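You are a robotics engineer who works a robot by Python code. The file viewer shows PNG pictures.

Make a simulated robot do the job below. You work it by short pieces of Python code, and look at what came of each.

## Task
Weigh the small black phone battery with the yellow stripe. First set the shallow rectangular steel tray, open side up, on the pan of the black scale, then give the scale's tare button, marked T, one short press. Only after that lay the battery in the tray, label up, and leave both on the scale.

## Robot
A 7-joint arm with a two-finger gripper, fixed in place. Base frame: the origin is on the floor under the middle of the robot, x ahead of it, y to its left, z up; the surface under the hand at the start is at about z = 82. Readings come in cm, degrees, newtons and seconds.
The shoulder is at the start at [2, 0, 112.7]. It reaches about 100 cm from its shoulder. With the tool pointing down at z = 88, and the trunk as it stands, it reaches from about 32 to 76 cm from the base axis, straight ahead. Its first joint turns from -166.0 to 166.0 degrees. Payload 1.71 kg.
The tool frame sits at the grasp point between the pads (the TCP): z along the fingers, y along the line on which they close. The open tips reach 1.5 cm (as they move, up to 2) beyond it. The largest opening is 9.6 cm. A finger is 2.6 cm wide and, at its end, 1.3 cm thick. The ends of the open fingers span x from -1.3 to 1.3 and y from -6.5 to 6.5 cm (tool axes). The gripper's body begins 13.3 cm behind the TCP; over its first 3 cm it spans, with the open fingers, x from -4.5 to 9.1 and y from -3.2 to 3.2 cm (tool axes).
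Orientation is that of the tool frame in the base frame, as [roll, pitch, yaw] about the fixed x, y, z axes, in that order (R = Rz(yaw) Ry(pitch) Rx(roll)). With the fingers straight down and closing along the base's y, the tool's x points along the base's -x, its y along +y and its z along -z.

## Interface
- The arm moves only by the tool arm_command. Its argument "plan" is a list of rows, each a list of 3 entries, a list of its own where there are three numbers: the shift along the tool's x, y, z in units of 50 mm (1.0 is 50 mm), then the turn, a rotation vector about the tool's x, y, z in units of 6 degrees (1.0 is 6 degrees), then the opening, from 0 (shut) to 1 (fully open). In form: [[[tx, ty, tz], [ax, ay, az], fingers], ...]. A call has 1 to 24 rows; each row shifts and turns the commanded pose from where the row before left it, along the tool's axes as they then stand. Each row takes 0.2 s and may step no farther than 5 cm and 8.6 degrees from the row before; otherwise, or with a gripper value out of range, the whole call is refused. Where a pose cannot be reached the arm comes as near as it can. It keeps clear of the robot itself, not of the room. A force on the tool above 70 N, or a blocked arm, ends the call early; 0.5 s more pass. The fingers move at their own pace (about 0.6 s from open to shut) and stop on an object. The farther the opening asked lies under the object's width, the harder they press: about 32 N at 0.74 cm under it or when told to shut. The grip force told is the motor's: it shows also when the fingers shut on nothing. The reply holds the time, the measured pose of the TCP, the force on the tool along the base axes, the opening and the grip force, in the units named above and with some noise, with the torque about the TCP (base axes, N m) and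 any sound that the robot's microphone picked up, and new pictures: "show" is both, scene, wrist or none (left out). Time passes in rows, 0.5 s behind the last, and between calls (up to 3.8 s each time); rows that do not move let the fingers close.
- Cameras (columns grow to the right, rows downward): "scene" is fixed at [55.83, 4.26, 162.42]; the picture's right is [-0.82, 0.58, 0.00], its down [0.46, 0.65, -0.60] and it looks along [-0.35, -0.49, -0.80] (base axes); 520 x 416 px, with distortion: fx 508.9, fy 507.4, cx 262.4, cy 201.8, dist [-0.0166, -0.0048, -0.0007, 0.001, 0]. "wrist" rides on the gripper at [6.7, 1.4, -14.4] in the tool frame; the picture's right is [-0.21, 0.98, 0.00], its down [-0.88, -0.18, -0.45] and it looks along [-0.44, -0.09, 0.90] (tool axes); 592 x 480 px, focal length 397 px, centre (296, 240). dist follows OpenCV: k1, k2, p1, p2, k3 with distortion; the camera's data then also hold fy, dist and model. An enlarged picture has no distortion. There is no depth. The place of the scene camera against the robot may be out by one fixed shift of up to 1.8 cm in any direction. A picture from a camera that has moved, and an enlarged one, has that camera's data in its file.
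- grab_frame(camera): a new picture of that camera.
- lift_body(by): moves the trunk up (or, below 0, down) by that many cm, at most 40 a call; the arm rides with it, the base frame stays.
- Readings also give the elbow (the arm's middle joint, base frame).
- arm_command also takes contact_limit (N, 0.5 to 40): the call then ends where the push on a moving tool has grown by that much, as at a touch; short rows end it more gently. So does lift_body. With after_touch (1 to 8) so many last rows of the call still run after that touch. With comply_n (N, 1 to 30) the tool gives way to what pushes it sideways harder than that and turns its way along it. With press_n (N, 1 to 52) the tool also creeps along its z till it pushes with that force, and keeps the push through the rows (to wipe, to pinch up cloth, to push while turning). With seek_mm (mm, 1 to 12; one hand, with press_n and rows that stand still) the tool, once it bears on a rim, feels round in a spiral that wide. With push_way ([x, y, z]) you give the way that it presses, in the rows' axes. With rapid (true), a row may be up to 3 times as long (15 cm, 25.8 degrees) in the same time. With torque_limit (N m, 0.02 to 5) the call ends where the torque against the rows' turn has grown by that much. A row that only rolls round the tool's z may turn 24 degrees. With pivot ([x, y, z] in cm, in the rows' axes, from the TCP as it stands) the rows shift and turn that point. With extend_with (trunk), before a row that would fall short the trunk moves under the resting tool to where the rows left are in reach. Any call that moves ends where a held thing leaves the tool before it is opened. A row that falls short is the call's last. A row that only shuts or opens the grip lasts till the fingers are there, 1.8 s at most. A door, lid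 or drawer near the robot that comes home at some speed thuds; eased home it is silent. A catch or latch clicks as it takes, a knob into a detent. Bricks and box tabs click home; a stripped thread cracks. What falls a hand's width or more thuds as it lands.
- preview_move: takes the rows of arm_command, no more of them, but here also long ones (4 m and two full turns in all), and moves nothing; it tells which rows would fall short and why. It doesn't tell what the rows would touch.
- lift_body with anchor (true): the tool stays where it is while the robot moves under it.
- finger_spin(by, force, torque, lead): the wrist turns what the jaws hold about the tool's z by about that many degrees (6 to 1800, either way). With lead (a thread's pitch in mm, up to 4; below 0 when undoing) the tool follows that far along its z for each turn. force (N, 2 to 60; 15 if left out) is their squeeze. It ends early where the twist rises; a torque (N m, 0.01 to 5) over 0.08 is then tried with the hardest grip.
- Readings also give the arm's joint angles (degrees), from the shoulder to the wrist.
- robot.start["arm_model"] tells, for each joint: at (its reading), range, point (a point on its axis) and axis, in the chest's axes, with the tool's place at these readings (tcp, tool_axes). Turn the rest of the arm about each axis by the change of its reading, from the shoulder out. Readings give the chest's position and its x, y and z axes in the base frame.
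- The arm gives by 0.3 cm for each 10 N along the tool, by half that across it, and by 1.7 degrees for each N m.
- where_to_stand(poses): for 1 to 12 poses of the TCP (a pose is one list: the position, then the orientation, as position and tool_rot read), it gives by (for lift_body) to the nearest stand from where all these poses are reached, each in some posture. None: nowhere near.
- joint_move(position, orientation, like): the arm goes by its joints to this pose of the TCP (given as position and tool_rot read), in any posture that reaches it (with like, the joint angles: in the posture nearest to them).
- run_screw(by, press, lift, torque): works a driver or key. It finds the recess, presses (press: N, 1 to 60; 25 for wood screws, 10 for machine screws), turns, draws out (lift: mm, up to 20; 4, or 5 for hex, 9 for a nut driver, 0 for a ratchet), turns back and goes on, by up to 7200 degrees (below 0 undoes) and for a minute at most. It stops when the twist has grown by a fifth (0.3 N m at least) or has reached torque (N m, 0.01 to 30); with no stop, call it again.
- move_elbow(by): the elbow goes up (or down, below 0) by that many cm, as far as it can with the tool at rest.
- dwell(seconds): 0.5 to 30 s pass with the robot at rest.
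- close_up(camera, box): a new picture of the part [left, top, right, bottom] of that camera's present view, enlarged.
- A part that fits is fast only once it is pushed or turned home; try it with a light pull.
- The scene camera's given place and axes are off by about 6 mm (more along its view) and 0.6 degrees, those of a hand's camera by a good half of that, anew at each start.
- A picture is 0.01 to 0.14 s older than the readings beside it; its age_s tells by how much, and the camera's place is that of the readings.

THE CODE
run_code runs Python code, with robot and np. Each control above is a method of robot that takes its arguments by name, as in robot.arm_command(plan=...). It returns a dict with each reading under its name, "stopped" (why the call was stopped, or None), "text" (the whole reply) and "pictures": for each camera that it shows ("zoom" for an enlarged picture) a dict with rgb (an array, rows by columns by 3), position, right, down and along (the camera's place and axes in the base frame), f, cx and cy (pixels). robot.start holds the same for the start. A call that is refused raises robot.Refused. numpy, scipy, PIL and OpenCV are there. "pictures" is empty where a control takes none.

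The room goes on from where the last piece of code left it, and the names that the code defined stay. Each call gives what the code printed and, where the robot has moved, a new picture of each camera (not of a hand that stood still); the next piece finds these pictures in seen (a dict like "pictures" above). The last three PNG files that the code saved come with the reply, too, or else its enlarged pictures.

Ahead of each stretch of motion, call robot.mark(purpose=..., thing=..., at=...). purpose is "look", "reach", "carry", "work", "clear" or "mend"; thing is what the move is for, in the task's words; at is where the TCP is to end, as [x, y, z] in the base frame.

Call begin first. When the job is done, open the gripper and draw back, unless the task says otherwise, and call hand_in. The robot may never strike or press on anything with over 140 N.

Request:
begin()

```text
The code runs in /workdir/runs/start0.
t: 0.0
position: [25.31, -44.9, 108.64]
tool_rot: [-179.8, -0.2, 180.0]
wrist_force: [0.0, -0.2, -0.4]
wrist_torque: [0.01, -0.02, -0.01]
finger_gap: 9.61
finger_force: 0.0
joint angles: [68.8, 22.0, 5.3, 98.6, -1.5, 59.0, -63.1]
elbow: [9.0, -17.52, 148.75]
trunk travel left (down, up): [-20.6, 17.9]
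chest position: [1.92, -0.07, 112.7]
chest axes: [[0.9999, 0.0, -0.0165], [0.0, 1.0, 0.0], [0.0165, 0.0, 0.9999]]
at 0 s; pictures: scene, wrist
```

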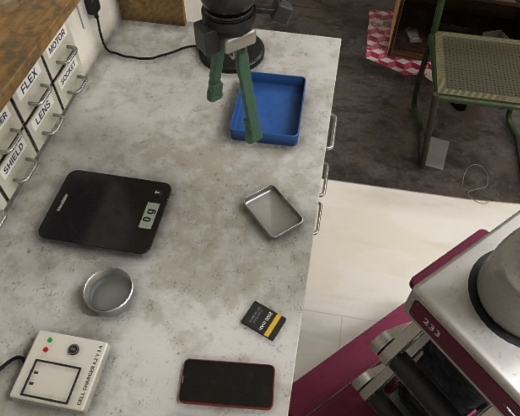

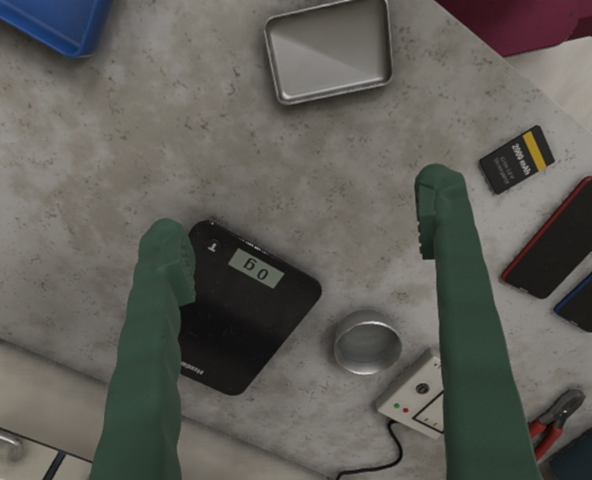

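```python
import json
print({k:(v if k not in('pictures',) else None) for k,v in robot.start.items()})
for c,p in robot.start['pictures'].items():
    print(c,{k:v for k,v in p.items() if k!='rgb'})
from PIL import Image
def save(p,name): Image.fromarray(np.asarray(p['rgb']).astype(np.uint8)).save(name)
Z={}
for nm,cam,box in [('s_scale','scene',[25,150,185,278]),('s_tray','scene',[225,170,325,250]),('s_bat','scene',[220,285,310,357])]:
    r=robot.close_up(camera=cam,box=box); Z[nm]=r['pictures']['zoom']; save(Z[nm],nm+'.png')
    print(nm,{k:v for k,v in Z[nm].items() if k!='rgb'},Z[nm]['rgb'].shape)
```

```text
{'stopped': None, 'text': 't: 0.0\nposition: [25.31, -44.9, 108.64]\ntool_rot: [-179.8, -0.2, 180.0]\nwrist_force: [0.0, -0.2, -0.4]\nwrist_torque: [0.01, -0.02, -0.01]\nfinger_gap: 9.61\nfinger_force: 0.0\njoint angles: [68.8, 22.0, 5.3, 98.6, -1.5, 59.0, -63.1]\nelbow: [9.0, -17.52, 148.75]\ntrunk travel left (down, up): [-20.6, 17.9]\nchest position: [1.92, -0.07, 112.7]\nchest axes: [[0.9999, 0.0, -0.0165], [0.0, 1.0, 0.0], [0.0165, 0.0, 0.9999]]', 't': 0.0, 'position': [25.31, -44.9, 108.64], 'tool_rot': [-179.8, -0.2, 180.0], 'wrist_force': [0.0, -0.2, -0.4], 'wrist_torque': [0.01, -0.02, -0.01], 'finger_gap': 9.61, 'finger_force': 0.0, 'joint angles': [68.8, 22.0, 5.3, 98.6, -1.5, 59.0, -63.1], 'elbow': [9.0, -17.52, 148.75], 'trunk travel left (down, up)': [-20.6, 17.9], 'chest position': [1.92, -0.07, 112.7], 'chest axes': [[0.9999, 0.0, -0.0165], [0.0, 1.0, 0.0], [0.0165, 0.0, 0.9999]], 'pictures': None, 'arm_model': {'at': [68.82, 22.0, 5.31, 98.62, -1.47, 58.99, -63.13], 'range': [[-164.0, 164.0], [-84.0, 118.0], [-147.0, 147.0], [2.0, 147.0], [-164.0, 164.0], [-115.0, 115.0], [-172.0, 172.0]], 'point': [[0.42, 0.0, -16.89], [0.14, 0.0, 0.05], [1.59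, -4.22, 11.27], [6.61, -17.24, 36.05], [11.67, -27.32, 33.97], [20.92, -44.89, 22.47], [21.14, -44.91, 15.47]], 'axis': [[0.0165, 0.0, -0.9999], [0.9323, 0.3613, 0.0154], [0.12, -0.3492, 0.9293], [0.8967, 0.4398, 0.0495], [0.4032, -0.7657, -0.5011], [0.8918, 0.4516, 0.0273], [0.0317, -0.0021, -0.9995]], 'slides': [False, False, False, False, False, False, False], 'tcp': [21.73, -44.95, -3.22], 'tool_axes': [[-0.9995, 0.0004, -0.0317], [0.0004, 1.0, -0.0021], [0.0317, -0.0021, -0.9995]]}}
scene {'position': array([ 55.83,   4.26, 162.42]), 'right': array([-0.8176,  0.5758,  0.    ]), 'down': array([ 0.4603,  0.6536, -0.6008]), 'along': array([-0.346 , -0.4912, -0.7994]), 'f': 508.9, 'cx': 262.4, 'cy': 201.8, 'fy': 507.4, 'dist': array([-0.0166, -0.0048, -0.0007,  0.001 ,  0.    ]), 'model': 'radial', 'age_s': 0.087}
wrist {'position': array([ 18.64, -43.47, 123.07]), 'right': array([ 2.072e-01,  9.783e-01, -5.000e-04]), 'down': array([ 0.8761, -0.1853,  0.4452]), 'along': array([ 0.4354, -0.0926, -0.8955]), 'f': 397.3, 'cx': 296.0, 'cy': 240.0, 'age_s': 0.05}
s_scale {'position': array([ 55.83,   4.26, 162.42]), 'right': array([-0.8176,  0.5758,  0.    ]), 'down': array([ 0.4603,  0.6536, -0.6008]), 'along': array([-0.346 , -0.4912, -0.7994]), 'f': 1639.4, 'cx': 769.4, 'cy': 168.6, 'age_s': 0.087} (417, 520, 3)
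s_tray {'position': array([ 55.83,   4.26, 162.42]), 'right': array([-0.8176,  0.5758,  0.    ]), 'down': array([ 0.4603,  0.6536, -0.6008]), 'along': array([-0.346 , -0.4912, -0.7994]), 'f': 2643.7, 'cx': 194.5, 'cy': 165.8, 'age_s': 0.087} (417, 520, 3)
s_bat {'position': array([ 55.83,   4.26, 162.42]), 'right': array([-0.8176,  0.5758,  0.    ]), 'down': array([ 0.4603,  0.6536, -0.6008]), 'along': array([-0.346 , -0.4912, -0.7994]), 'f': 2926.8, 'cx': 245.3, 'cy': -480.5, 'age_s': 0.087} (417, 520, 3)
at 0 s; pictures: s_scale.png, s_tray.png, s_bat.png
```

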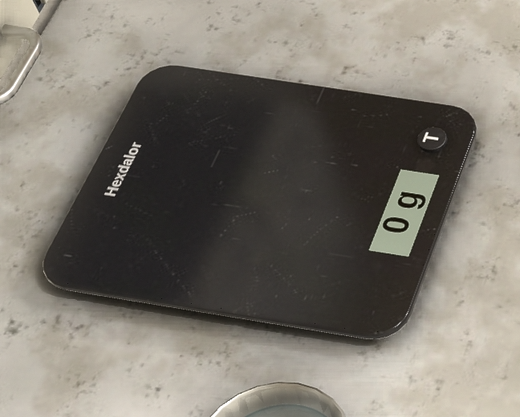

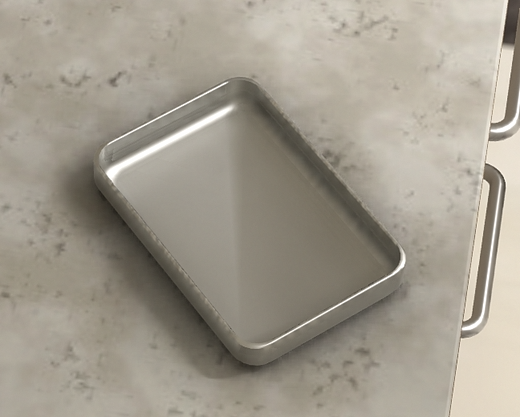

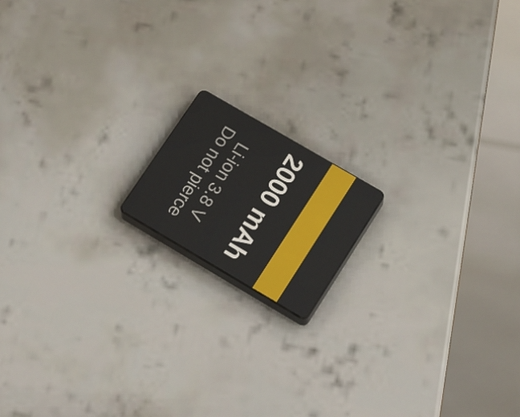

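```python
for nm,cam,box in [('w_scale','wrist',[130,205,370,400]),('w_tray','wrist',[250,0,410,130]),('w_bat','wrist',[460,110,580,207])]:
    r=robot.close_up(camera=cam,box=box); Z[nm]=r['pictures']['zoom']; save(Z[nm],nm+'.png')
    print(nm,{k:v for k,v in Z[nm].items() if k!='rgb'},Z[nm]['rgb'].shape)
```

```text
w_scale {'position': array([ 18.64, -43.47, 123.07]), 'right': array([ 2.072e-01,  9.783e-01, -5.000e-04]), 'down': array([ 0.8761, -0.1853,  0.4452]), 'along': array([ 0.4354, -0.0926, -0.8955]), 'f': 977.9, 'cx': 409.2, 'cy': 86.2, 'age_s': 0.05} (480, 592, 3)
w_tray {'position': array([ 18.64, -43.47, 123.07]), 'right': array([ 2.072e-01,  9.783e-01, -5.000e-04]), 'down': array([ 0.8761, -0.1853,  0.4452]), 'along': array([ 0.4354, -0.0926, -0.8955]), 'f': 1466.8, 'cx': 170.5, 'cy': 886.2, 'age_s': 0.05} (480, 592, 3)
w_bat {'position': array([ 18.64, -43.47, 123.07]), 'right': array([ 2.072e-01,  9.783e-01, -5.000e-04]), 'down': array([ 0.8761, -0.1853,  0.4452]), 'along': array([ 0.4354, -0.0926, -0.8955]), 'f': 1959.8, 'cx': -809.1, 'cy': 642.1, 'age_s': 0.05} (480, 592, 3)
at 0 s; pictures: w_scale.png, w_tray.png, w_bat.png
```

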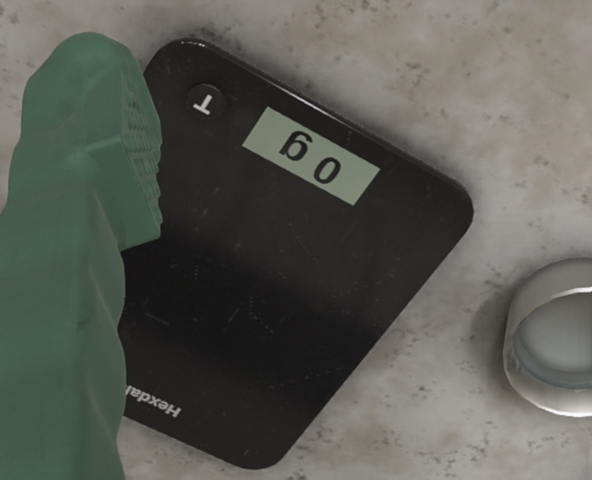

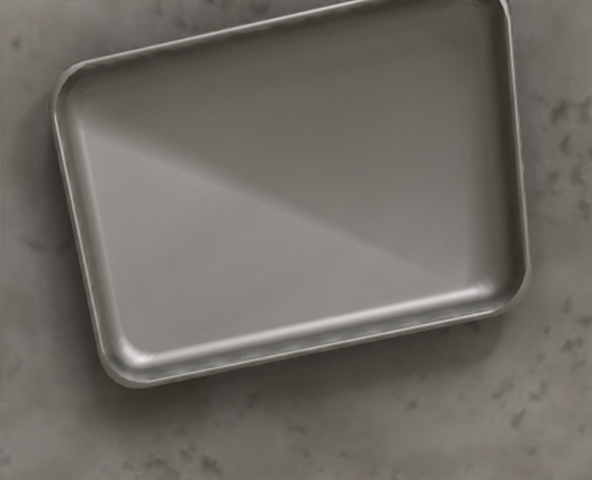

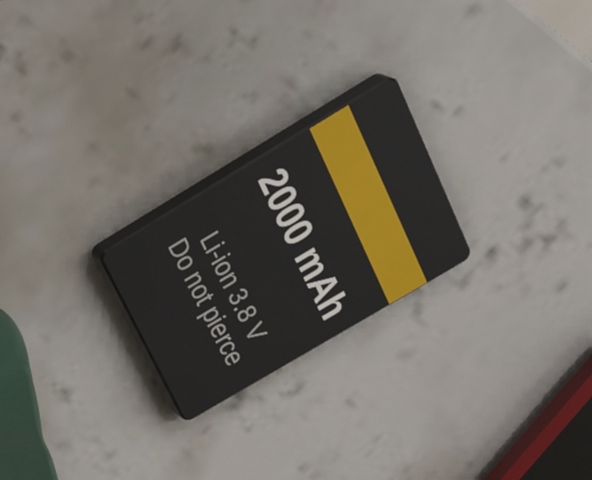

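```python
def ray(p,u,v):
    d=np.array(p['along'])+np.array(p['right'])*(u-p['cx'])/p['f']+np.array(p['down'])*(v-p['cy'])/p.get('fy',p['f'])
    return np.array(p['position'],float),d/np.linalg.norm(d)
def onz(p,u,v,z):
    o,d=ray(p,u,v); return o+d*(z-o[2])/d[2]
def tri(*obs):
    A=np.zeros((3,3));b=np.zeros(3);R=[ray(*o) for o in obs]
    for o,d in R:
        M=np.eye(3)-np.outer(d,d);A+=M;b+=M@o
    x=np.linalg.solve(A,b)
    return x,[np.round((np.eye(3)-np.outer(d,d))@(x-o),2) for o,d in R]
def proj(p,X):
    d=np.array(X)-p['position']; z=d@p['along']
    return np.array([p['cx']+p['f']*(d@p['right'])/z,p['cy']+p.get('fy',p['f'])*(d@p['down'])/z])
np.set_printoptions(precision=2,suppress=True)
C0=[('scale',(433,173),(268,107)),('scale',(400,170),(243,146)),('scale',(409,256),(380,169)),('scale',(369,250),(355,205)),('scale',(431,137),(204,103)),
('bat',(332,165),(310,128)),('bat',(356,178),(349,106)),('bat',(277,302),(427,282)),('bat',(252,289),(389,303))]
for n,a,b in C0:
    print(n,*tri((Z['s_'+n],*a),(Z['w_'+n],*b)))
print('tray scene')
for z in (83,83.5,84):
    print(z,[onz(Z['s_tray'],*q,z) for q in [(88,158),(242,70),(413,262),(250,358)]])
    print(z,[onz(Z['w_tray'],*q,z) for q in [(48,75),(110,395),(530,305)]])
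print('bat')
for z in (82.5,):
    print(z,[onz(Z['s_bat'],*q,z) for q in [(202,88),(385,193),(305,320),(119,209)]])
    print(z,[onz(Z['w_bat'],*q,z) for q in [(101,254),(396,78),(471,257),(186,421)]])
```

```text
scale [ 38.09 -54.72  83.59] [array([-0.39,  0.56, -0.34]), array([ 0.39, -0.56,  0.34])]
scale [ 39.7  -56.27  83.55] [array([-0.27,  0.42, -0.27]), array([ 0.27, -0.42,  0.27])]
scale [ 42.16 -50.25  83.79] [array([-0.32,  0.44, -0.26]), array([ 0.32, -0.44,  0.26])]
scale [ 43.86 -51.88  83.83] [array([-0.31,  0.46, -0.29]), array([ 0.31, -0.46,  0.29])]
scale [ 37.04 -57.3   83.76] [array([-0.26,  0.41, -0.26]), array([ 0.26, -0.41,  0.26])]
bat [ 32.19 -23.48  82.78] [array([-0.67,  0.47,  0.03]), array([ 0.67, -0.47, -0.03])]
bat [ 31.88 -22.75  82.83] [array([-0.66,  0.46,  0.04]), array([ 0.66, -0.46, -0.04])]
bat [ 35.96 -20.97  82.85] [array([-0.66,  0.48,  0.  ]), array([ 0.66, -0.48, -0.  ])]
bat [ 36.3  -21.7   82.79] [array([-0.66,  0.49, -0.01]), array([ 0.66, -0.49,  0.01])]
tray scene
83 [array([ 24.52, -47.15,  83.  ]), array([ 17.29, -47.27,  83.  ]), array([ 17.46, -36.34,  83.  ]), array([ 24.77, -36.4 ,  83.  ])]
83 [array([ 16.31, -45.99,  83.  ]), array([ 23.76, -46.19,  83.  ]), array([ 23.84, -35.22,  83.  ])]
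83.5 [array([ 24.72, -46.83,  83.5 ]), array([ 17.53, -46.94,  83.5 ]), array([ 17.7 , -36.08,  83.5 ]), array([ 24.97, -36.14,  83.5 ])]
83.5 [array([ 16.34, -45.96,  83.5 ]), array([ 23.7 , -46.16,  83.5 ]), array([ 23.77, -35.33,  83.5 ])]
84 [array([ 24.92, -46.5 ,  84.  ]), array([ 17.77, -46.62,  84.  ]), array([ 17.94, -35.83,  84.  ]), array([ 25.16, -35.89,  84.  ])]
84 [array([ 16.37, -45.93,  84.  ]), array([ 23.63, -46.12,  84.  ]), array([ 23.71, -35.43,  84.  ])]
bat
82.5 [array([ 34.5 , -28.26,  82.5 ]), array([ 32.04, -22.44,  82.5 ]), array([ 36.19, -20.68,  82.5 ]), array([ 38.65, -26.49,  82.5 ])]
82.5 [array([ 33.41, -27.04,  82.5 ]), array([ 30.95, -21.19,  82.5 ]), array([ 35.09, -19.42,  82.5 ]), array([ 37.59, -25.24,  82.5 ])]
at 0 s; pictures: none, as the robot has not moved
```

```python
import cv2
def ortho(p,x0,x1,y0,y1,z,s=30,shift=(0,0,0),grid=True):
    xs=np.arange(x0,x1,1/s);ys=np.arange(y1,y0,-1/s)
    X,Y=np.meshgrid(xs,ys);D=np.stack([X,Y,np.full_like(X,z)],-1)-(np.array(p['position'])+shift)
    zz=D@p['along'];u=p['cx']+p['f']*(D@p['right'])/zz;v=p['cy']+p.get('fy',p['f'])*(D@p['down'])/zz
    im=cv2.remap(np.asarray(p['rgb']).astype(np.uint8),u.astype(np.float32),v.astype(np.float32),cv2.INTER_CUBIC)
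    if grid:
        ov=im.copy()
        for x in range(int(np.ceil(x0)),int(x1)+1):
            if x%2==0:
                c=int(round((x-x0)*s));cv2.line(ov,(c,0),(c,im.shape[0]),(0,255,255),1);cv2.putText(im,str(x),(c+2,12),0,0.4,(255,255,0),1);cv2.putText(ov,str(x),(c+2,12),0,0.4,(255,255,0),1)
        for y in range(int(np.ceil(y0)),int(y1)+1):
            if y%2==0:
                c=int(round((y1-y)*s));cv2.line(ov,(0,c),(im.shape[1],c),(0,255,255),1);cv2.putText(im,str(y),(2,c-2),0,0.4,(255,255,0),1);cv2.putText(ov,str(y),(2,c-2),0,0.4,(255,255,0),1)
        im=cv2.addWeighted(im,0.75,ov,0.25,0)
    return im
a=ortho(Z['w_scale'],32,58,-70,-44,83.7,s=25);b=ortho(Z['s_scale'],32,58,-70,-44,83.7,s=25,shift=(-1.1,1.2,0))
Image.fromarray(np.hstack([a,b])).save('o1.png')
r=robot.close_up(camera='scene',box=[170,40,300,150]); Z['s_f']=r['pictures']['zoom']; save(Z['s_f'],'f.png')
r=robot.close_up(camera='scene',box=[95,195,180,263]); Z['s_d']=r['pictures']['zoom']; save(Z['s_d'],'d.png')
```

```text
at 0 s; pictures: o1.png, f.png, d.png
```

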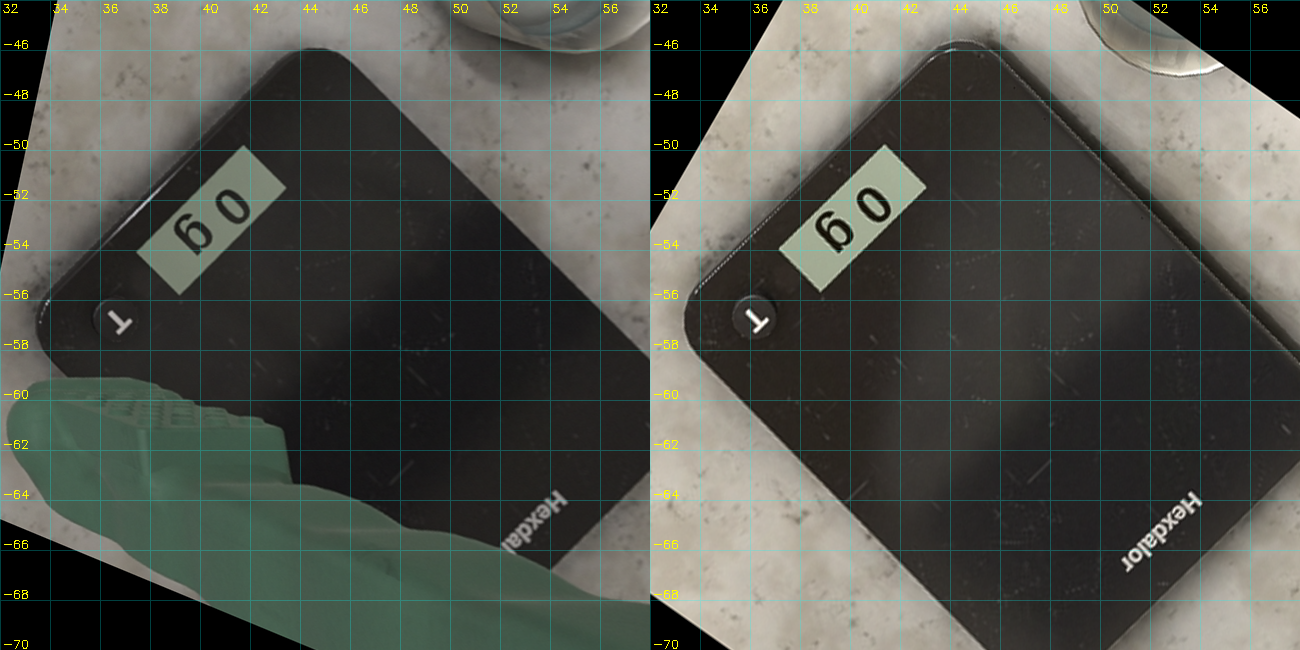

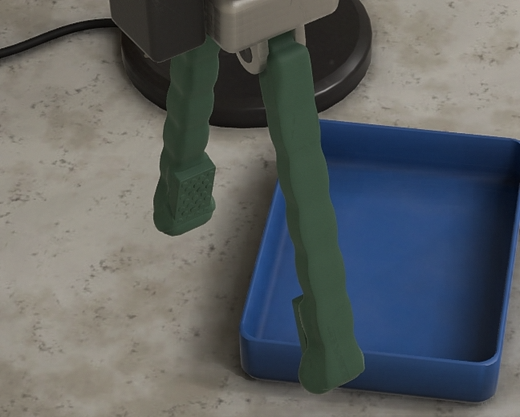

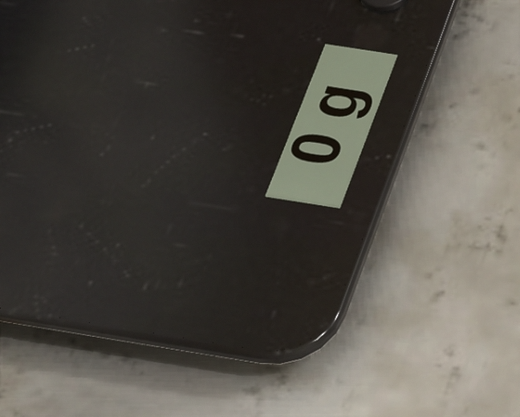

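```python
from scipy.spatial.transform import Rotation as Rot, Slerp
def Rdown(ay):
    a=np.radians(ay); y=np.array([np.cos(a),np.sin(a),0]); z=np.array([0,0,-1.]); return np.column_stack([np.cross(y,z),y,z])
def rpy(R): return [float(x) for x in Rot.from_matrix(R).as_euler('xyz',degrees=True)]
def Rof(r): return Rot.from_euler('xyz',r['tool_rot'],degrees=True).as_matrix()
poses=[[20,-40.7,84.3]+rpy(Rdown(0)),[47.3,-59.6,86]+rpy(Rdown(45)),[47.3,-59.6,94]+rpy(Rdown(45)),[36.6,-56.8,86]+rpy(Rdown(45)),[34.2,-23.2,84]+rpy(Rdown(113)),[47.3,-59.6,86]+rpy(Rdown(135)),[47.3,-59.6,95]+rpy(Rdown(135))]
r=robot.where_to_stand(poses=poses); print(r)
r=robot.close_up(camera='wrist',box=[380,150,520,280]); Z['w_fr']=r['pictures']['zoom']; save(Z['w_fr'],'fr.png')
r=robot.close_up(camera='wrist',box=[100,205,240,335]); Z['w_fl']=r['pictures']['zoom']; save(Z['w_fl'],'fl.png')
r=robot.close_up(camera='scene',box=[195,70,282,150]); Z['s_f2']=r['pictures']['zoom']; save(Z['s_f2'],'f.png')
```

```text
{'stopped': None, 'text': 'by: None', 'by': None, 'pictures': {}}
at 0 s; pictures: scene, wrist, fr.png, fl.png, f.png
```

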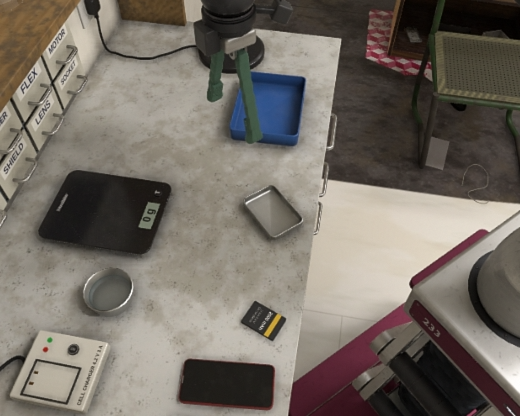

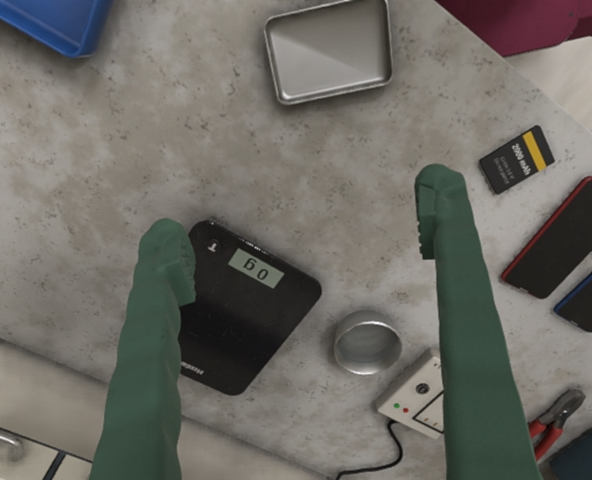

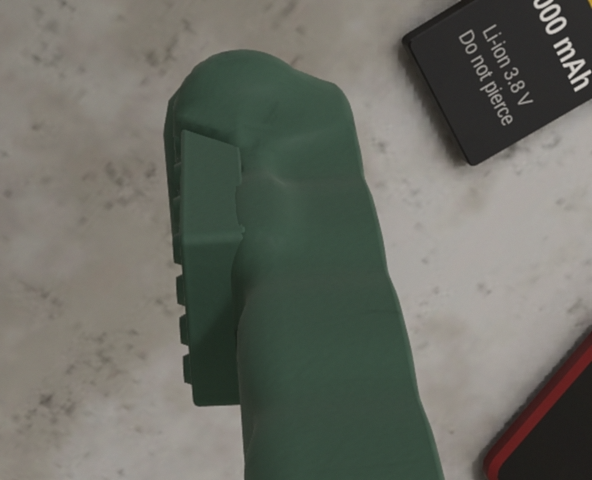

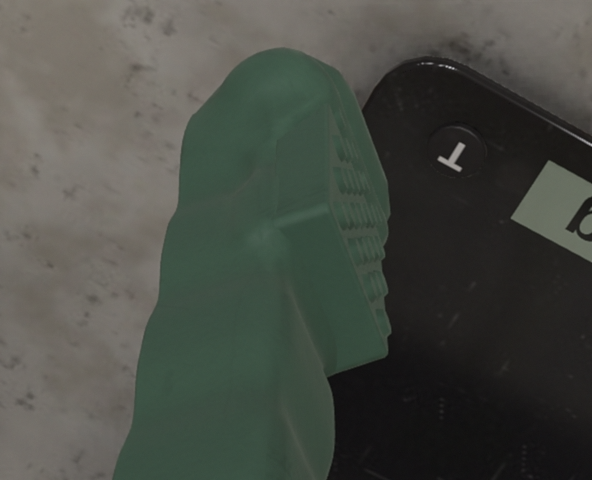

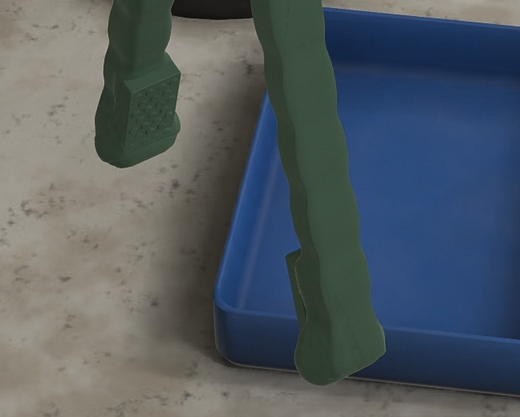

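```python
for p in poses:
    print(np.round(p,1),robot.where_to_stand(poses=[p])['text'])
P0=np.array(robot.start['position']);R0=Rof(robot.start)
def row(Pa,Ra,Pb,Rb,g):
    return [[float(x) for x in Ra.T@(np.array(Pb)-Pa)/5],[float(x) for x in Rot.from_matrix(Ra.T@Rb).as_rotvec(degrees=True)/6],float(g)]
rows=[];Pa,Ra=P0,R0
for p in poses:
    Pb=np.array(p[:3]);Rb=Rot.from_euler('xyz',p[3:],degrees=True).as_matrix();rows.append(row(Pa,Ra,Pb,Rb,1));Pa,Ra=Pb,Rb
print(robot.preview_move(plan=rows)['text'])
```

```text
[ 20.  -40.7  84.3 180.    0.   90. ] by: 0.0
[ 47.3 -59.6  86.  180.    0.  135. ] by: None
[ 47.3 -59.6  94.  180.    0.  135. ] by: None
[ 36.6 -56.8  86.  180.    0.  135. ] by: 0.0
[  34.2  -23.2   84.  -180.     0.  -157. ] by: 0.0
[  47.3  -59.6   86.  -180.     0.  -135. ] by: None
[  47.3  -59.6   95.  -180.     0.  -135. ] by: None
would fall short: row 2, 3, 6, 7 (row 2: the arm is stretched; short by 0.3 cm and 0.0 degrees; no clear posture reaches the last pose from here; it does with the tool turned by [-11.0, -11.0, 0.0] degrees about the base axes; with extend_with the robot looks for a place from which the rows are in reach)
at 0 s; pictures: scene, wrist
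```

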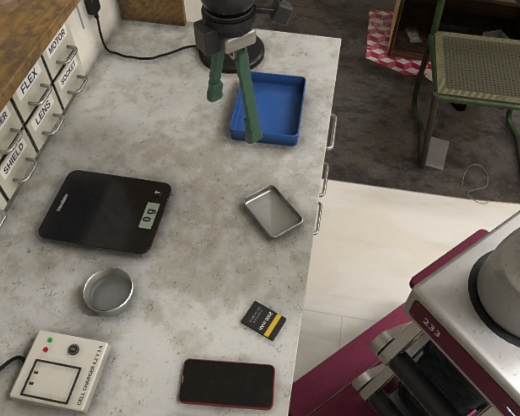

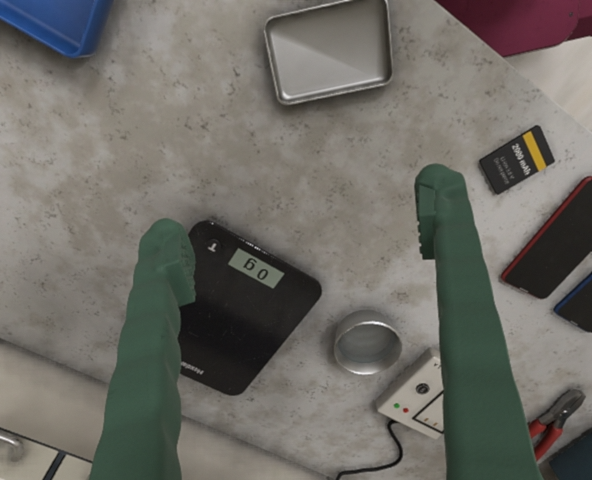

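```python
def prev(lst,Pa=None,Ra=None):
    Pa=CP if Pa is None else Pa; Ra=CR if Ra is None else Ra
    rows=[]
    for Pb,Rb in lst:
        Pb=np.array(Pb,float);rows.append(row(Pa,Ra,Pb,Rb,1));Pa,Ra=Pb,Rb
    print(robot.preview_move(plan=rows)['text'])
CP,CR,CG=P0.copy(),R0.copy(),1.0
prev([([20.05,-40.7,92],Rdown(180)),([20.05,-40.7,84.2],Rdown(180)),([20.05,-40.7,92],Rdown(180)),([46.3,-58.5,91],Rdown(135)),([46.3,-58.5,86],Rdown(135)),([46.3,-58.5,93],Rdown(135)),([36.6,-56.8,90],Rdown(125)),([36.6,-56.8,85.5],Rdown(125)),([34.2,-23.2,92],Rdown(113)),([34.2,-23.2,83.8],Rdown(113)),([34.2,-23.2,92],Rdown(113)),([46.3,-58.5,92],Rdown(45)),([46.3,-58.5,85.7],Rdown(45))])
S=robot.start['pictures']['scene']
for nm,q,z in [('lamp',(230,50),83),('cup',(108,288),86),('bin',(265,140),86),('handle',(50,130),86)]:
    print(nm,onz(S,*q,z)+[-1.1,1.2,0])
```

```text
every row is in reach
lamp [ -0.59 -87.26  83.  ]
cup [ 53.06 -41.58  86.  ]
bin [ 11.98 -54.3   86.  ]
handle [ 47.25 -82.69  86.  ]
at 0 s; pictures: scene, wrist
```

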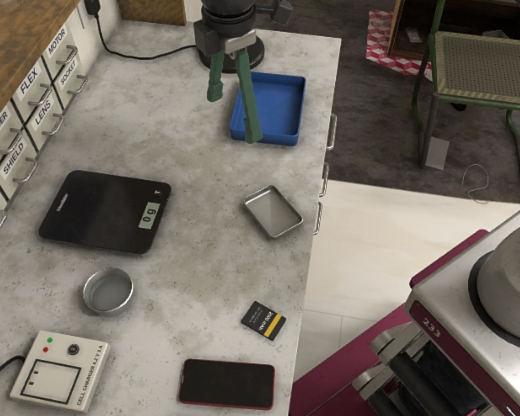

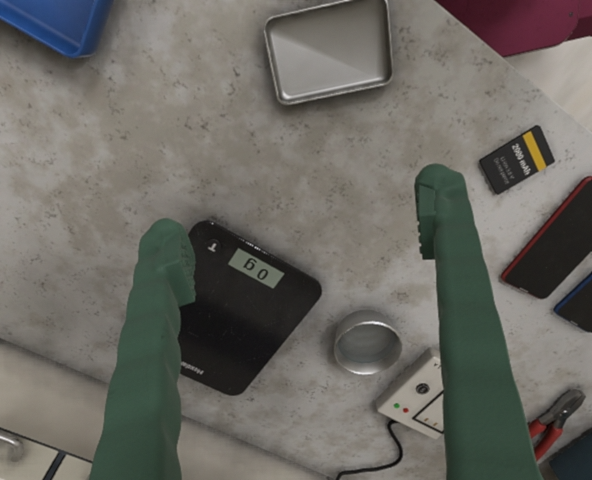

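```python
from math import comb
def path(ctrl,R1=None,g=None,n=None,v=2.6,w=7.5,rot_span=(0,1),g_span=(0,1)):
    """Bezier from the commanded pose through control points, eased in arc length."""
    pts=np.array([CP]+[np.array(c,float) for c in ctrl]);k=len(pts)-1
    t=np.linspace(0,1,400);B=sum(comb(k,i)*((1-t)**(k-i)*t**i)[:,None]*pts[i] for i in range(k+1))
    L=np.r_[0,np.cumsum(np.linalg.norm(np.diff(B,axis=0),axis=1))]
    R1=CR if R1 is None else R1; g=CG if g is None else g
    rv=Rot.from_matrix(CR.T@R1).as_rotvec(degrees=True);ang=np.linalg.norm(rv)/(rot_span[1]-rot_span[0])
    if n is None: n=int(min(24,max(3,np.ceil(1.34*max(L[-1]/v,ang/w)))))
    tt=np.linspace(0,1,1001);vel=np.minimum(1,np.minimum(tt,1-tt)/0.25);sc=np.cumsum(vel);sc/=sc[-1]
    out=[]
    for s in np.interp(np.arange(1,n+1)/n,tt,sc):
        P=np.array([np.interp(s*L[-1],L,B[:,j]) for j in range(3)]) if L[-1]>1e-6 else pts[-1]
        sr=np.clip((s-rot_span[0])/(rot_span[1]-rot_span[0]),0,1);sg=np.clip((s-g_span[0])/(g_span[1]-g_span[0]),0,1)
        out.append((P,CR@Rot.from_rotvec(rv*sr,degrees=True).as_matrix(),CG+(g-CG)*sg))
    return out
def run(wps,**kw):
    global CP,CR,CG,last
    rows=[];Pa,Ra=CP,CR
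    for P,R,g in wps:
        rows.append(row(Pa,Ra,P,R,g));Pa,Ra=np.array(P,float),R
    last=robot.arm_command(plan=rows,**kw)
    CP,CR,CG=Pa,Ra,wps[-1][2]
    if last['stopped']: CP,CR=np.array(last['position']),Rof(last)
    print(last['text']);print('stopped',last['stopped'],'cmd',CP)
    return last
W0=robot.start['pictures']['wrist']
robot.mark(purpose='reach',thing='shallow rectangular steel tray',at=[20.05,-40.7,84.0])
run(path([[20.05,-40.7,99],[20.05,-40.7,89.5]],Rdown(180),1.0));
```

```text
t: 4.5
position: [20.03, -40.72, 89.72]
tool_rot: [179.9, -0.1, -90.1]
wrist_force: [0.2, 0.1, -0.4]
wrist_torque: [-0.04, -0.02, 0.04]
finger_gap: 9.61
finger_force: 0.0
joint angles: [84.9, 35.1, 20.8, 120.4, -24.0, 27.9, -136.1]
elbow: [5.85, -25.81, 143.55]
joints allow a turn about the tool's z of: [360.0, -70.0]
trunk travel left (down, up): [-20.6, 17.9]
chest position: [1.92, -0.07, 112.7]
chest axes: [[0.9999, 0.0, -0.0165], [0.0, 1.0, 0.0], [0.0165, 0.0, 0.9999]]
stopped None cmd [ 20.05 -40.7   89.5 ]
at 5 s; pictures: scene, wrist
```

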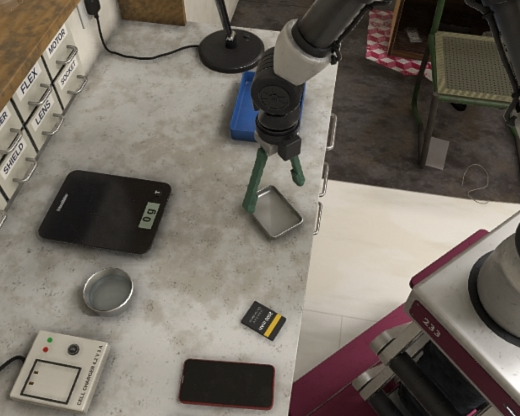

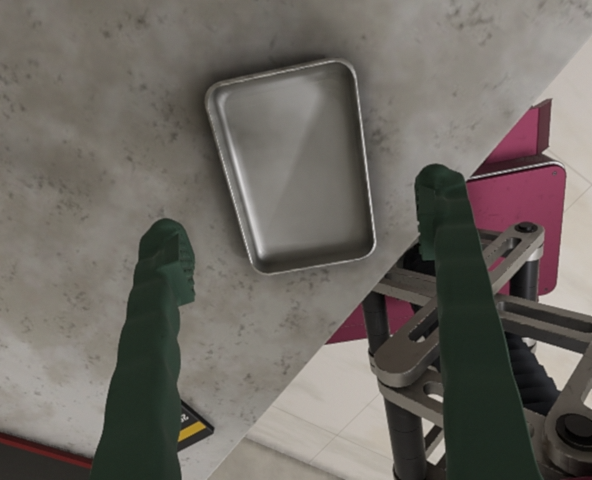

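```python
W1=seen['wrist'];S1=seen['scene']
r=robot.close_up(camera='wrist',box=[150,45,440,285]); Z['w1']=r['pictures']['zoom']; save(Z['w1'],'w1.png')
r=robot.close_up(camera='scene',box=[215,145,335,245]); Z['s1']=r['pictures']['zoom']; save(Z['s1'],'s1.png')
a=ortho(Z['w1'],14,26,-48,-33,83.5,s=40);b=ortho(Z['w_tray'],14,26,-48,-33,83.5,s=40);c=ortho(Z['s_tray'],14,26,-48,-33,83.5,s=40,shift=(-1.2,0.85,0))
Image.fromarray(np.hstack([a,b,c])).save('o1.png')
def hp(im,s=12):
    g=cv2.cvtColor(im,cv2.COLOR_RGB2GRAY).astype(np.float32);return cv2.GaussianBlur(g,(0,0),1.5)-cv2.GaussianBlur(g,(0,0),s)
def offs(pa,pb,cx,cy,z,h=2.0,m=1.0,s=20,shb=(0,0,0)):
    A=hp(ortho(pa,cx-h,cx+h,cy-h,cy+h,z,s,grid=False));B=hp(ortho(pb,cx-h-m,cx+h+m,cy-h-m,cy+h+m,z,s,shift=shb,grid=False))
    M=cv2.matchTemplate(B,A,cv2.TM_CCOEFF_NORMED);_,mx,_,(i,j)=cv2.minMaxLoc(M)
    di=dj=0
    if 0<i<M.shape[1]-1 and 0<j<M.shape[0]-1:
        di=0.5*(M[j,i-1]-M[j,i+1])/(M[j,i-1]-2*M[j,i]+M[j,i+1]);dj=0.5*(M[j-1,i]-M[j+1,i])/(M[j-1,i]-2*M[j,i]+M[j+1,i])
    return np.array([(i+di)/s-m,-((j+dj)/s-m),mx])
for z in (81.5,82,82.5):
    print(z,[offs(W1,W0,x,y,z) for x,y in [(28,-45),(30,-40),(27,-38),(24,-30),(27,-27),(35,-33)]])
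```

```text
81.5 [array([-0.05,  0.16,  0.76]), array([ 1.  , -0.9 ,  0.24]), array([-0.44, -0.95,  0.49]), array([ 0.03, -0.08,  0.95]), array([-0.02, -0.14,  0.95]), array([-0.74, -0.62,  0.1 ])]
82 [array([0.05, 0.24, 0.77]), array([ 1.  , -0.8 ,  0.24]), array([-0.2 ,  0.45,  0.44]), array([0.09, 0.14, 0.97]), array([0.07, 0.1 , 0.95]), array([0.  , 1.  , 0.12])]
82.5 [array([0.13, 0.31, 0.76]), array([ 1.  , -0.7 ,  0.25]), array([-0.15,  0.43,  0.4 ]), array([0.14, 0.36, 0.96]), array([0.16, 0.37, 0.95]), array([-0.25,  1.  ,  0.17])]
at 5 s; pictures: w1.png, s1.png, o1.png
```

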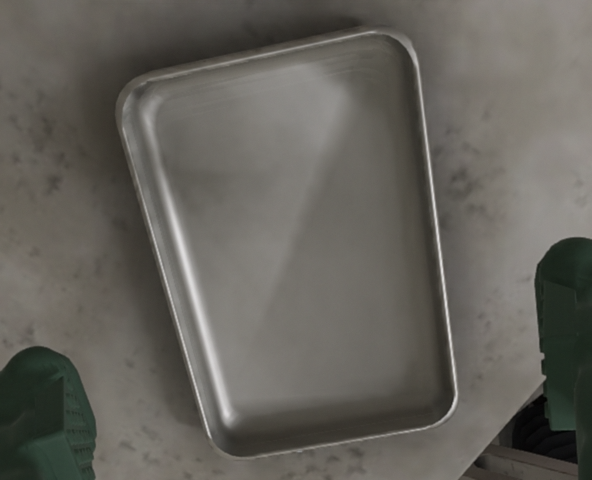

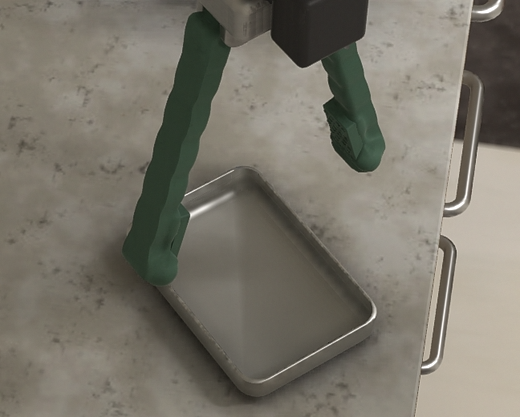

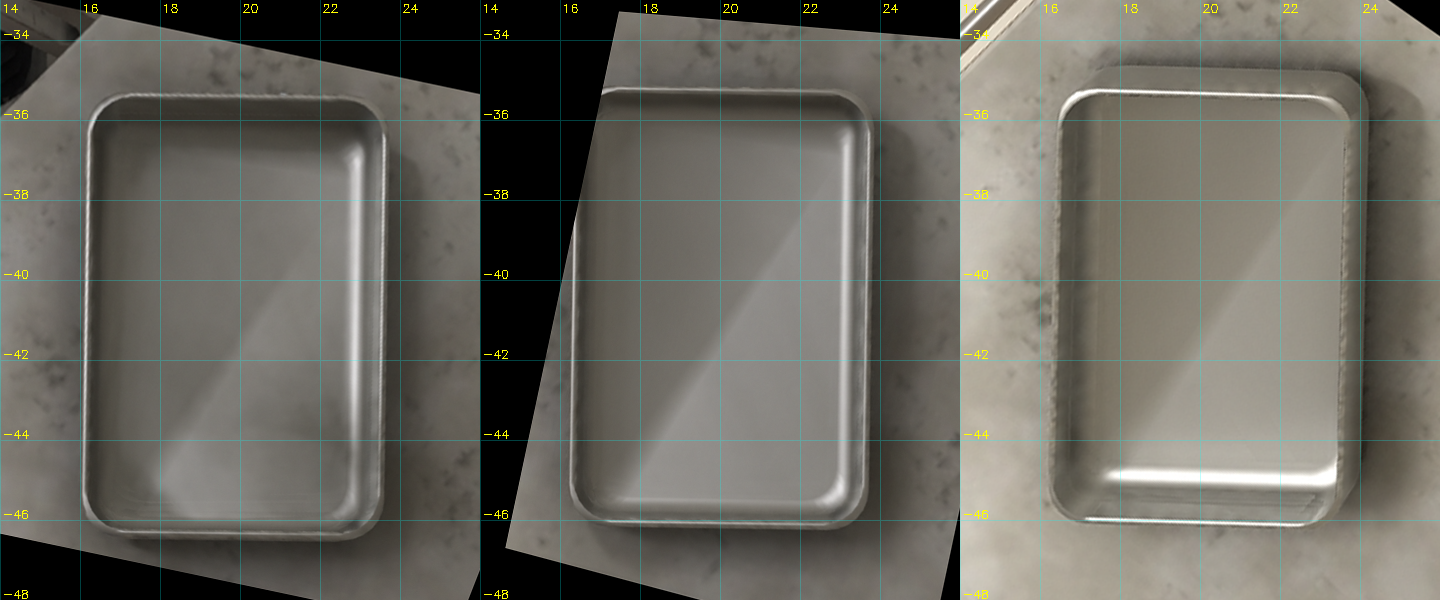

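```python
print(r['text'], W1['position'])
robot.mark(purpose='reach',thing='shallow rectangular steel tray',at=[19.93,-40.8,84.1])
run(path([[19.93,-40.8,87],[19.93,-40.8,84.0]],Rdown(179.2),1.0,n=8),contact_limit=4);
r=robot.close_up(camera='wrist',box=[120,70,480,360]); Z['w2']=r['pictures']['zoom']; save(Z['w2'],'w1.png')
r=robot.close_up(camera='scene',box=[215,155,335,255]); Z['s2']=r['pictures']['zoom']; save(Z['s2'],'s1.png')
```

```text
4.16 times; it has an f, cx and cy of its own [ 18.56 -47.36 104.14]
t: 7.3
position: [19.82, -40.77, 84.07]
tool_rot: [179.9, -0.1, -90.7]
wrist_force: [-0.4, -0.2, -0.2]
wrist_torque: [0.03, 0.02, 0.0]
finger_gap: 9.61
finger_force: 0.1
joint angles: [81.1, 41.9, 15.8, 120.2, -28.1, 21.0, -132.2]
elbow: [7.75, -29.09, 140.1]
joints allow a turn about the tool's z of: [360.0, -80.0]
trunk travel left (down, up): [-20.6, 17.9]
chest position: [1.92, -0.07, 112.7]
chest axes: [[0.9999, 0.0, -0.0165], [0.0, 1.0, 0.0001], [0.0165, -0.0001, 0.9999]]
stopped None cmd [ 19.93 -40.8   84.  ]
at 7 s; pictures: scene, wrist, w1.png, s1.png
```

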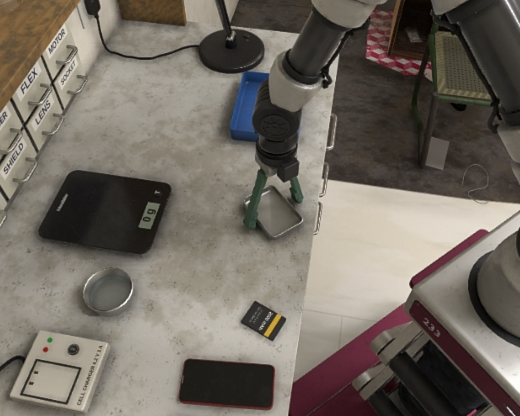

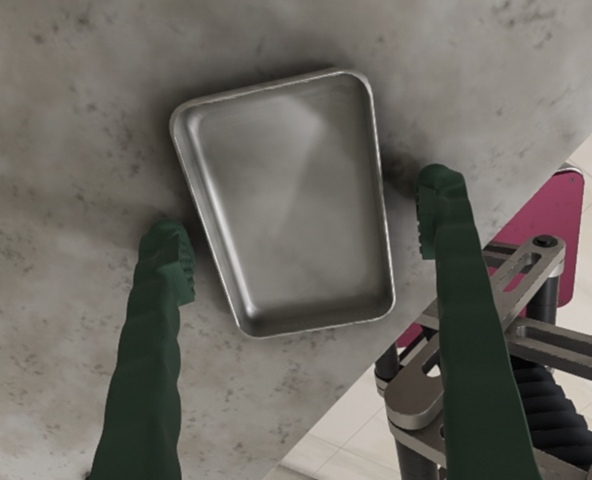

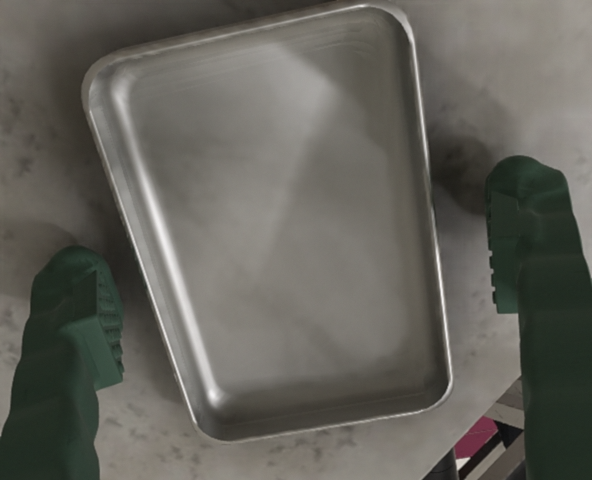

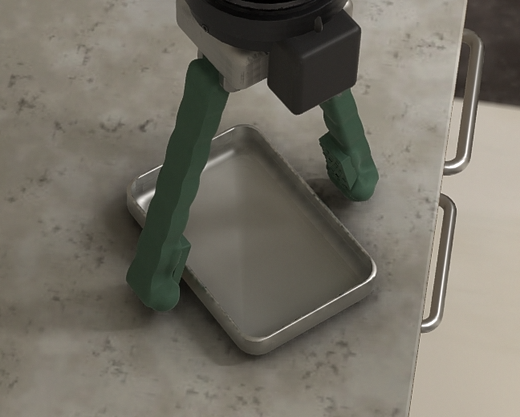

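```python
W2=seen['wrist'];S2=seen['scene']
for z in (81.5,82,82.5):
    print(z,[offs(W2,W1,x,y,z,h=1.2,m=0.6,s=30) for x,y in [(27,-44),(13,-45),(12,-47),(30,-37),(22,-31),(28,-42.5)]])
for z in (81.5,82,82.5):
    print(z,[offs(W2,W0,x,y,z,h=1.5,m=0.8,s=20) for x,y in [(27,-44),(30,-37),(22,-31),(28,-42.5),(24,-29)]])
a=ortho(Z['w1'],14,26,-48,-33,83.5,s=50);b=ortho(W2,14,26,-48,-33,83.5,s=50)
Image.fromarray(np.hstack([a,b])).save('o1.png')
```

```text
81.5 [array([ 0.11, -0.04,  0.78]), array([ 0.05, -0.04,  0.86]), array([ 0.58, -0.53,  0.99]), array([-0.6 , -0.6 ,  0.13]), array([0.09, 0.01, 0.94]), array([ 0.11, -0.04,  0.69])]
82 [array([ 0.19, -0.01,  0.76]), array([ 0.03, -0.02,  0.87]), array([ 0.6 , -0.53,  0.99]), array([0.07, 0.47, 0.04]), array([0.12, 0.14, 0.97]), array([ 0.2 , -0.01,  0.6 ])]
82.5 [array([0.24, 0.02, 0.64]), array([-0.  , -0.  ,  0.85]), array([ 0.12, -0.44,  0.99]), array([ 0.04, -0.37,  0.  ]), array([0.17, 0.27, 0.97]), array([0.29, 0.04, 0.5 ])]
81.5 [array([-0.8,  0.8,  0.5]), array([-0.8 ,  0.55,  0.2 ]), array([ 0.16, -0.06,  0.93]), array([-0.8 ,  0.3 ,  0.43]), array([ 0.13, -0.08,  0.93])]
82 [array([0.24, 0.19, 0.43]), array([-0.8 ,  0.6 ,  0.24]), array([0.23, 0.28, 0.95]), array([-0.8 ,  0.25,  0.37]), array([0.21, 0.29, 0.91])]
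82.5 [array([0.41, 0.3 , 0.44]), array([-0.8 ,  0.55,  0.25]), array([0.3 , 0.63, 0.96]), array([-0.8 ,  0.05,  0.41]), array([0.33, 0.7 , 0.94])]
at 7 s; pictures: o1.png
```

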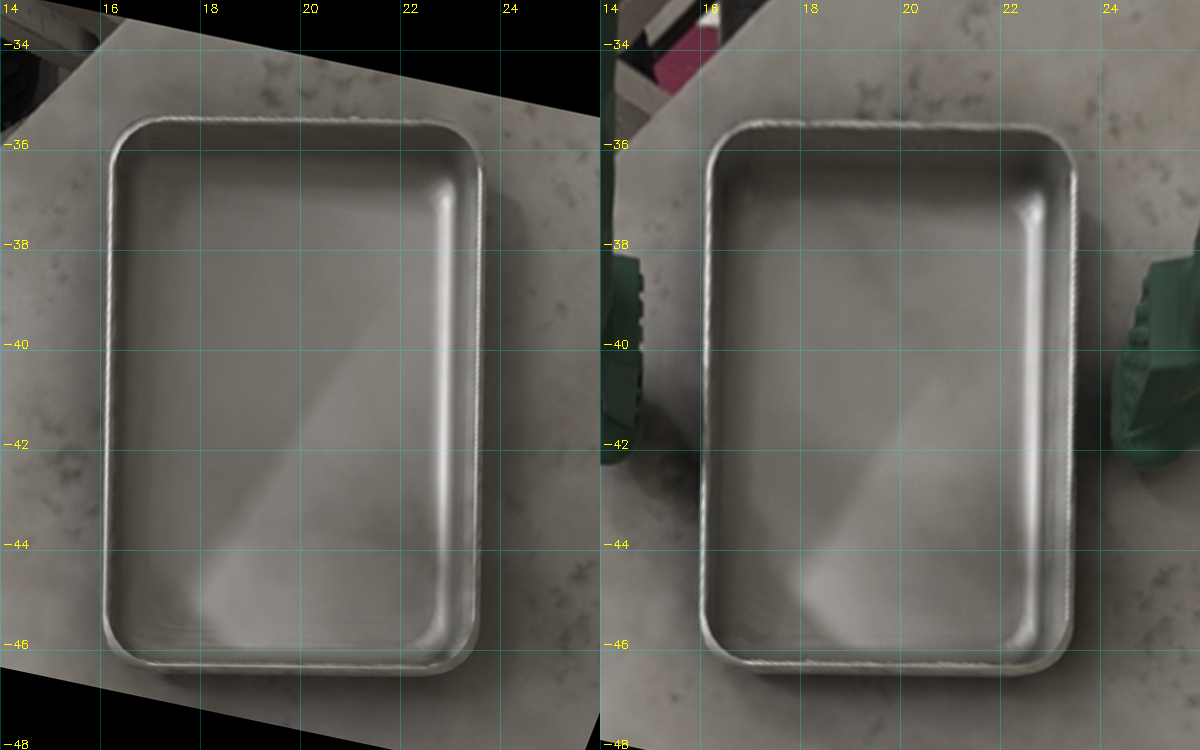

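```python
robot.mark(purpose='reach',thing='shallow rectangular steel tray',at=[19.93,-40.85,83.7])
Pg=np.array([19.93,-40.85,83.68])
run([((CP+Pg)/2,CR,0.95),(Pg,CR,0.89),(Pg,CR,0.83),(Pg,CR,0.77),(Pg,CR,0.72),(Pg,CR,0.72),(Pg,CR,0.72)]);
r=robot.close_up(camera='wrist',box=[120,50,490,350]); Z['w3']=r['pictures']['zoom']; save(Z['w3'],'w1.png')
r=robot.close_up(camera='scene',box=[225,170,325,250]); Z['s3']=r['pictures']['zoom']; save(Z['s3'],'s1.png')
```

```text
t: 9.6
position: [19.91, -40.96, 83.74]
tool_rot: [180.0, -0.1, -90.8]
wrist_force: [0.8, 0.3, 1.8]
mean force: [0.21, -0.44, 1.86]
wrist_torque: [-0.04, -0.02, 0.01]
finger_gap: 7.59
finger_force: 18.9
joint angles: [80.9, 42.3, 15.6, 120.0, -28.2, 20.6, -131.9]
elbow: [7.91, -29.33, 139.9]
joints allow a turn about the tool's z of: [360.0, -80.0]
trunk travel left (down, up): [-20.6, 17.9]
chest position: [1.92, -0.06, 112.7]
chest axes: [[0.9999, 0.0, -0.0165], [0.0, 1.0, 0.0], [0.0165, 0.0, 0.9999]]
stopped None cmd [ 19.93 -40.85  83.68]
at 10 s; pictures: scene, wrist, w1.png, s1.png
```

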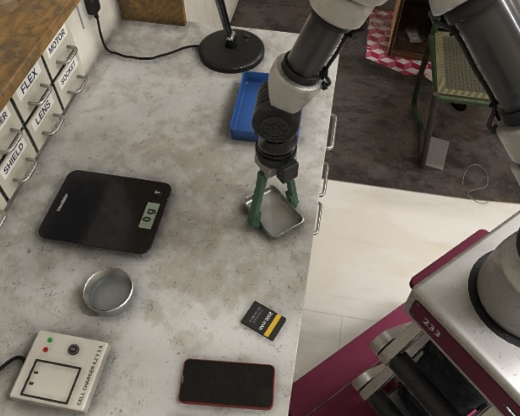

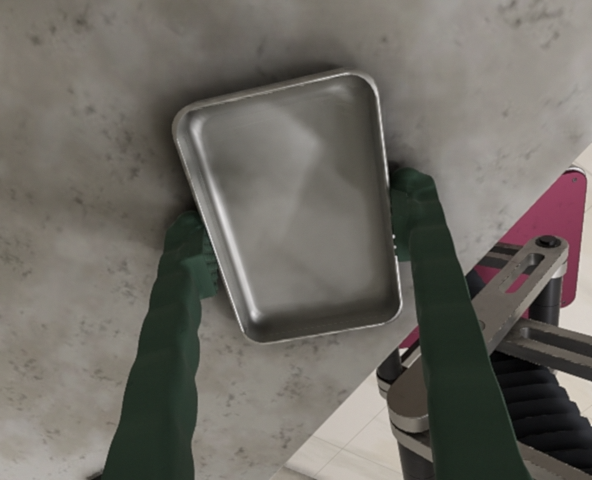

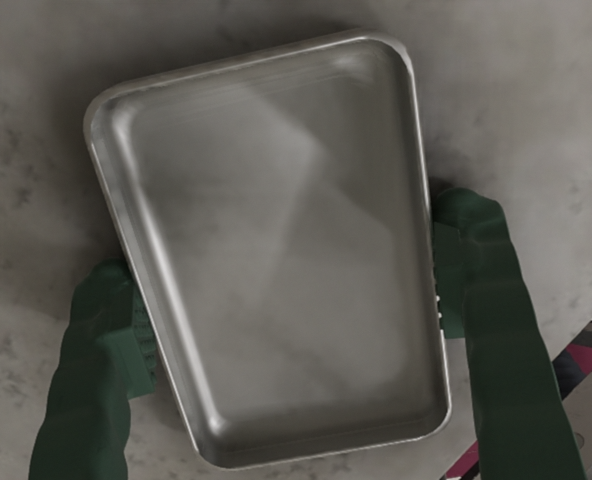

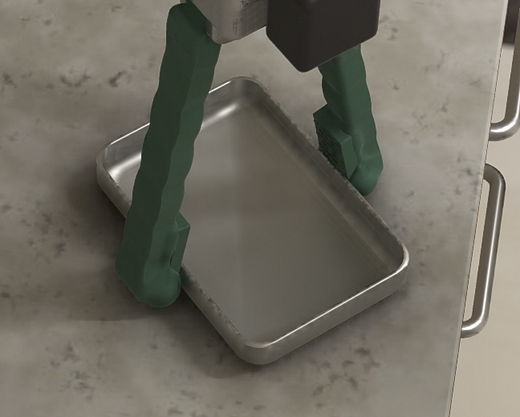

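```python
W3=seen['wrist']
robot.mark(purpose='carry',thing='shallow rectangular steel tray',at=[46.3,-58.5,85.6])
run(path([[19.93,-40.85,92],[22,-42.2,93],[43,-56.3,92],[46.3,-58.5,92.5],[46.3,-58.5,88.3]],Rdown(135),rot_span=(0.1,0.9)));
r=robot.close_up(camera='scene',box=[25,140,185,268]); Z['s4']=r['pictures']['zoom']; save(Z['s4'],'s1.png')
```

```text
t: 13.6
position: [44.76, -57.43, 91.17]
tool_rot: [179.6, 0.4, -134.8]
wrist_force: [0.8, -0.1, 0.4]
wrist_torque: [-0.02, 0.04, -0.03]
finger_gap: 7.59
finger_force: 18.9
joint angles: [59.1, 64.5, 11.8, 48.4, -10.4, 67.8, -95.2]
elbow: [22.39, -32.17, 126.94]
joints allow a turn about the tool's z of: [290.0, -90.0]
the wrist leant on something, up to 17 N
trunk travel left (down, up): [-20.6, 17.9]
chest position: [1.94, -0.04, 112.71]
chest axes: [[0.9999, 0.0, -0.0171], [0.0, 1.0, 0.0002], [0.0171, -0.0002, 0.9999]]
stops so far: 1
stopped in row 18: the arm was blocked; the commanded pose is now the measured one
stopped stopped in row 18: the arm was blocked; the commanded pose is now the measured one cmd [ 44.76 -57.43  91.17]
at 14 s; pictures: scene, wrist, s1.png
```

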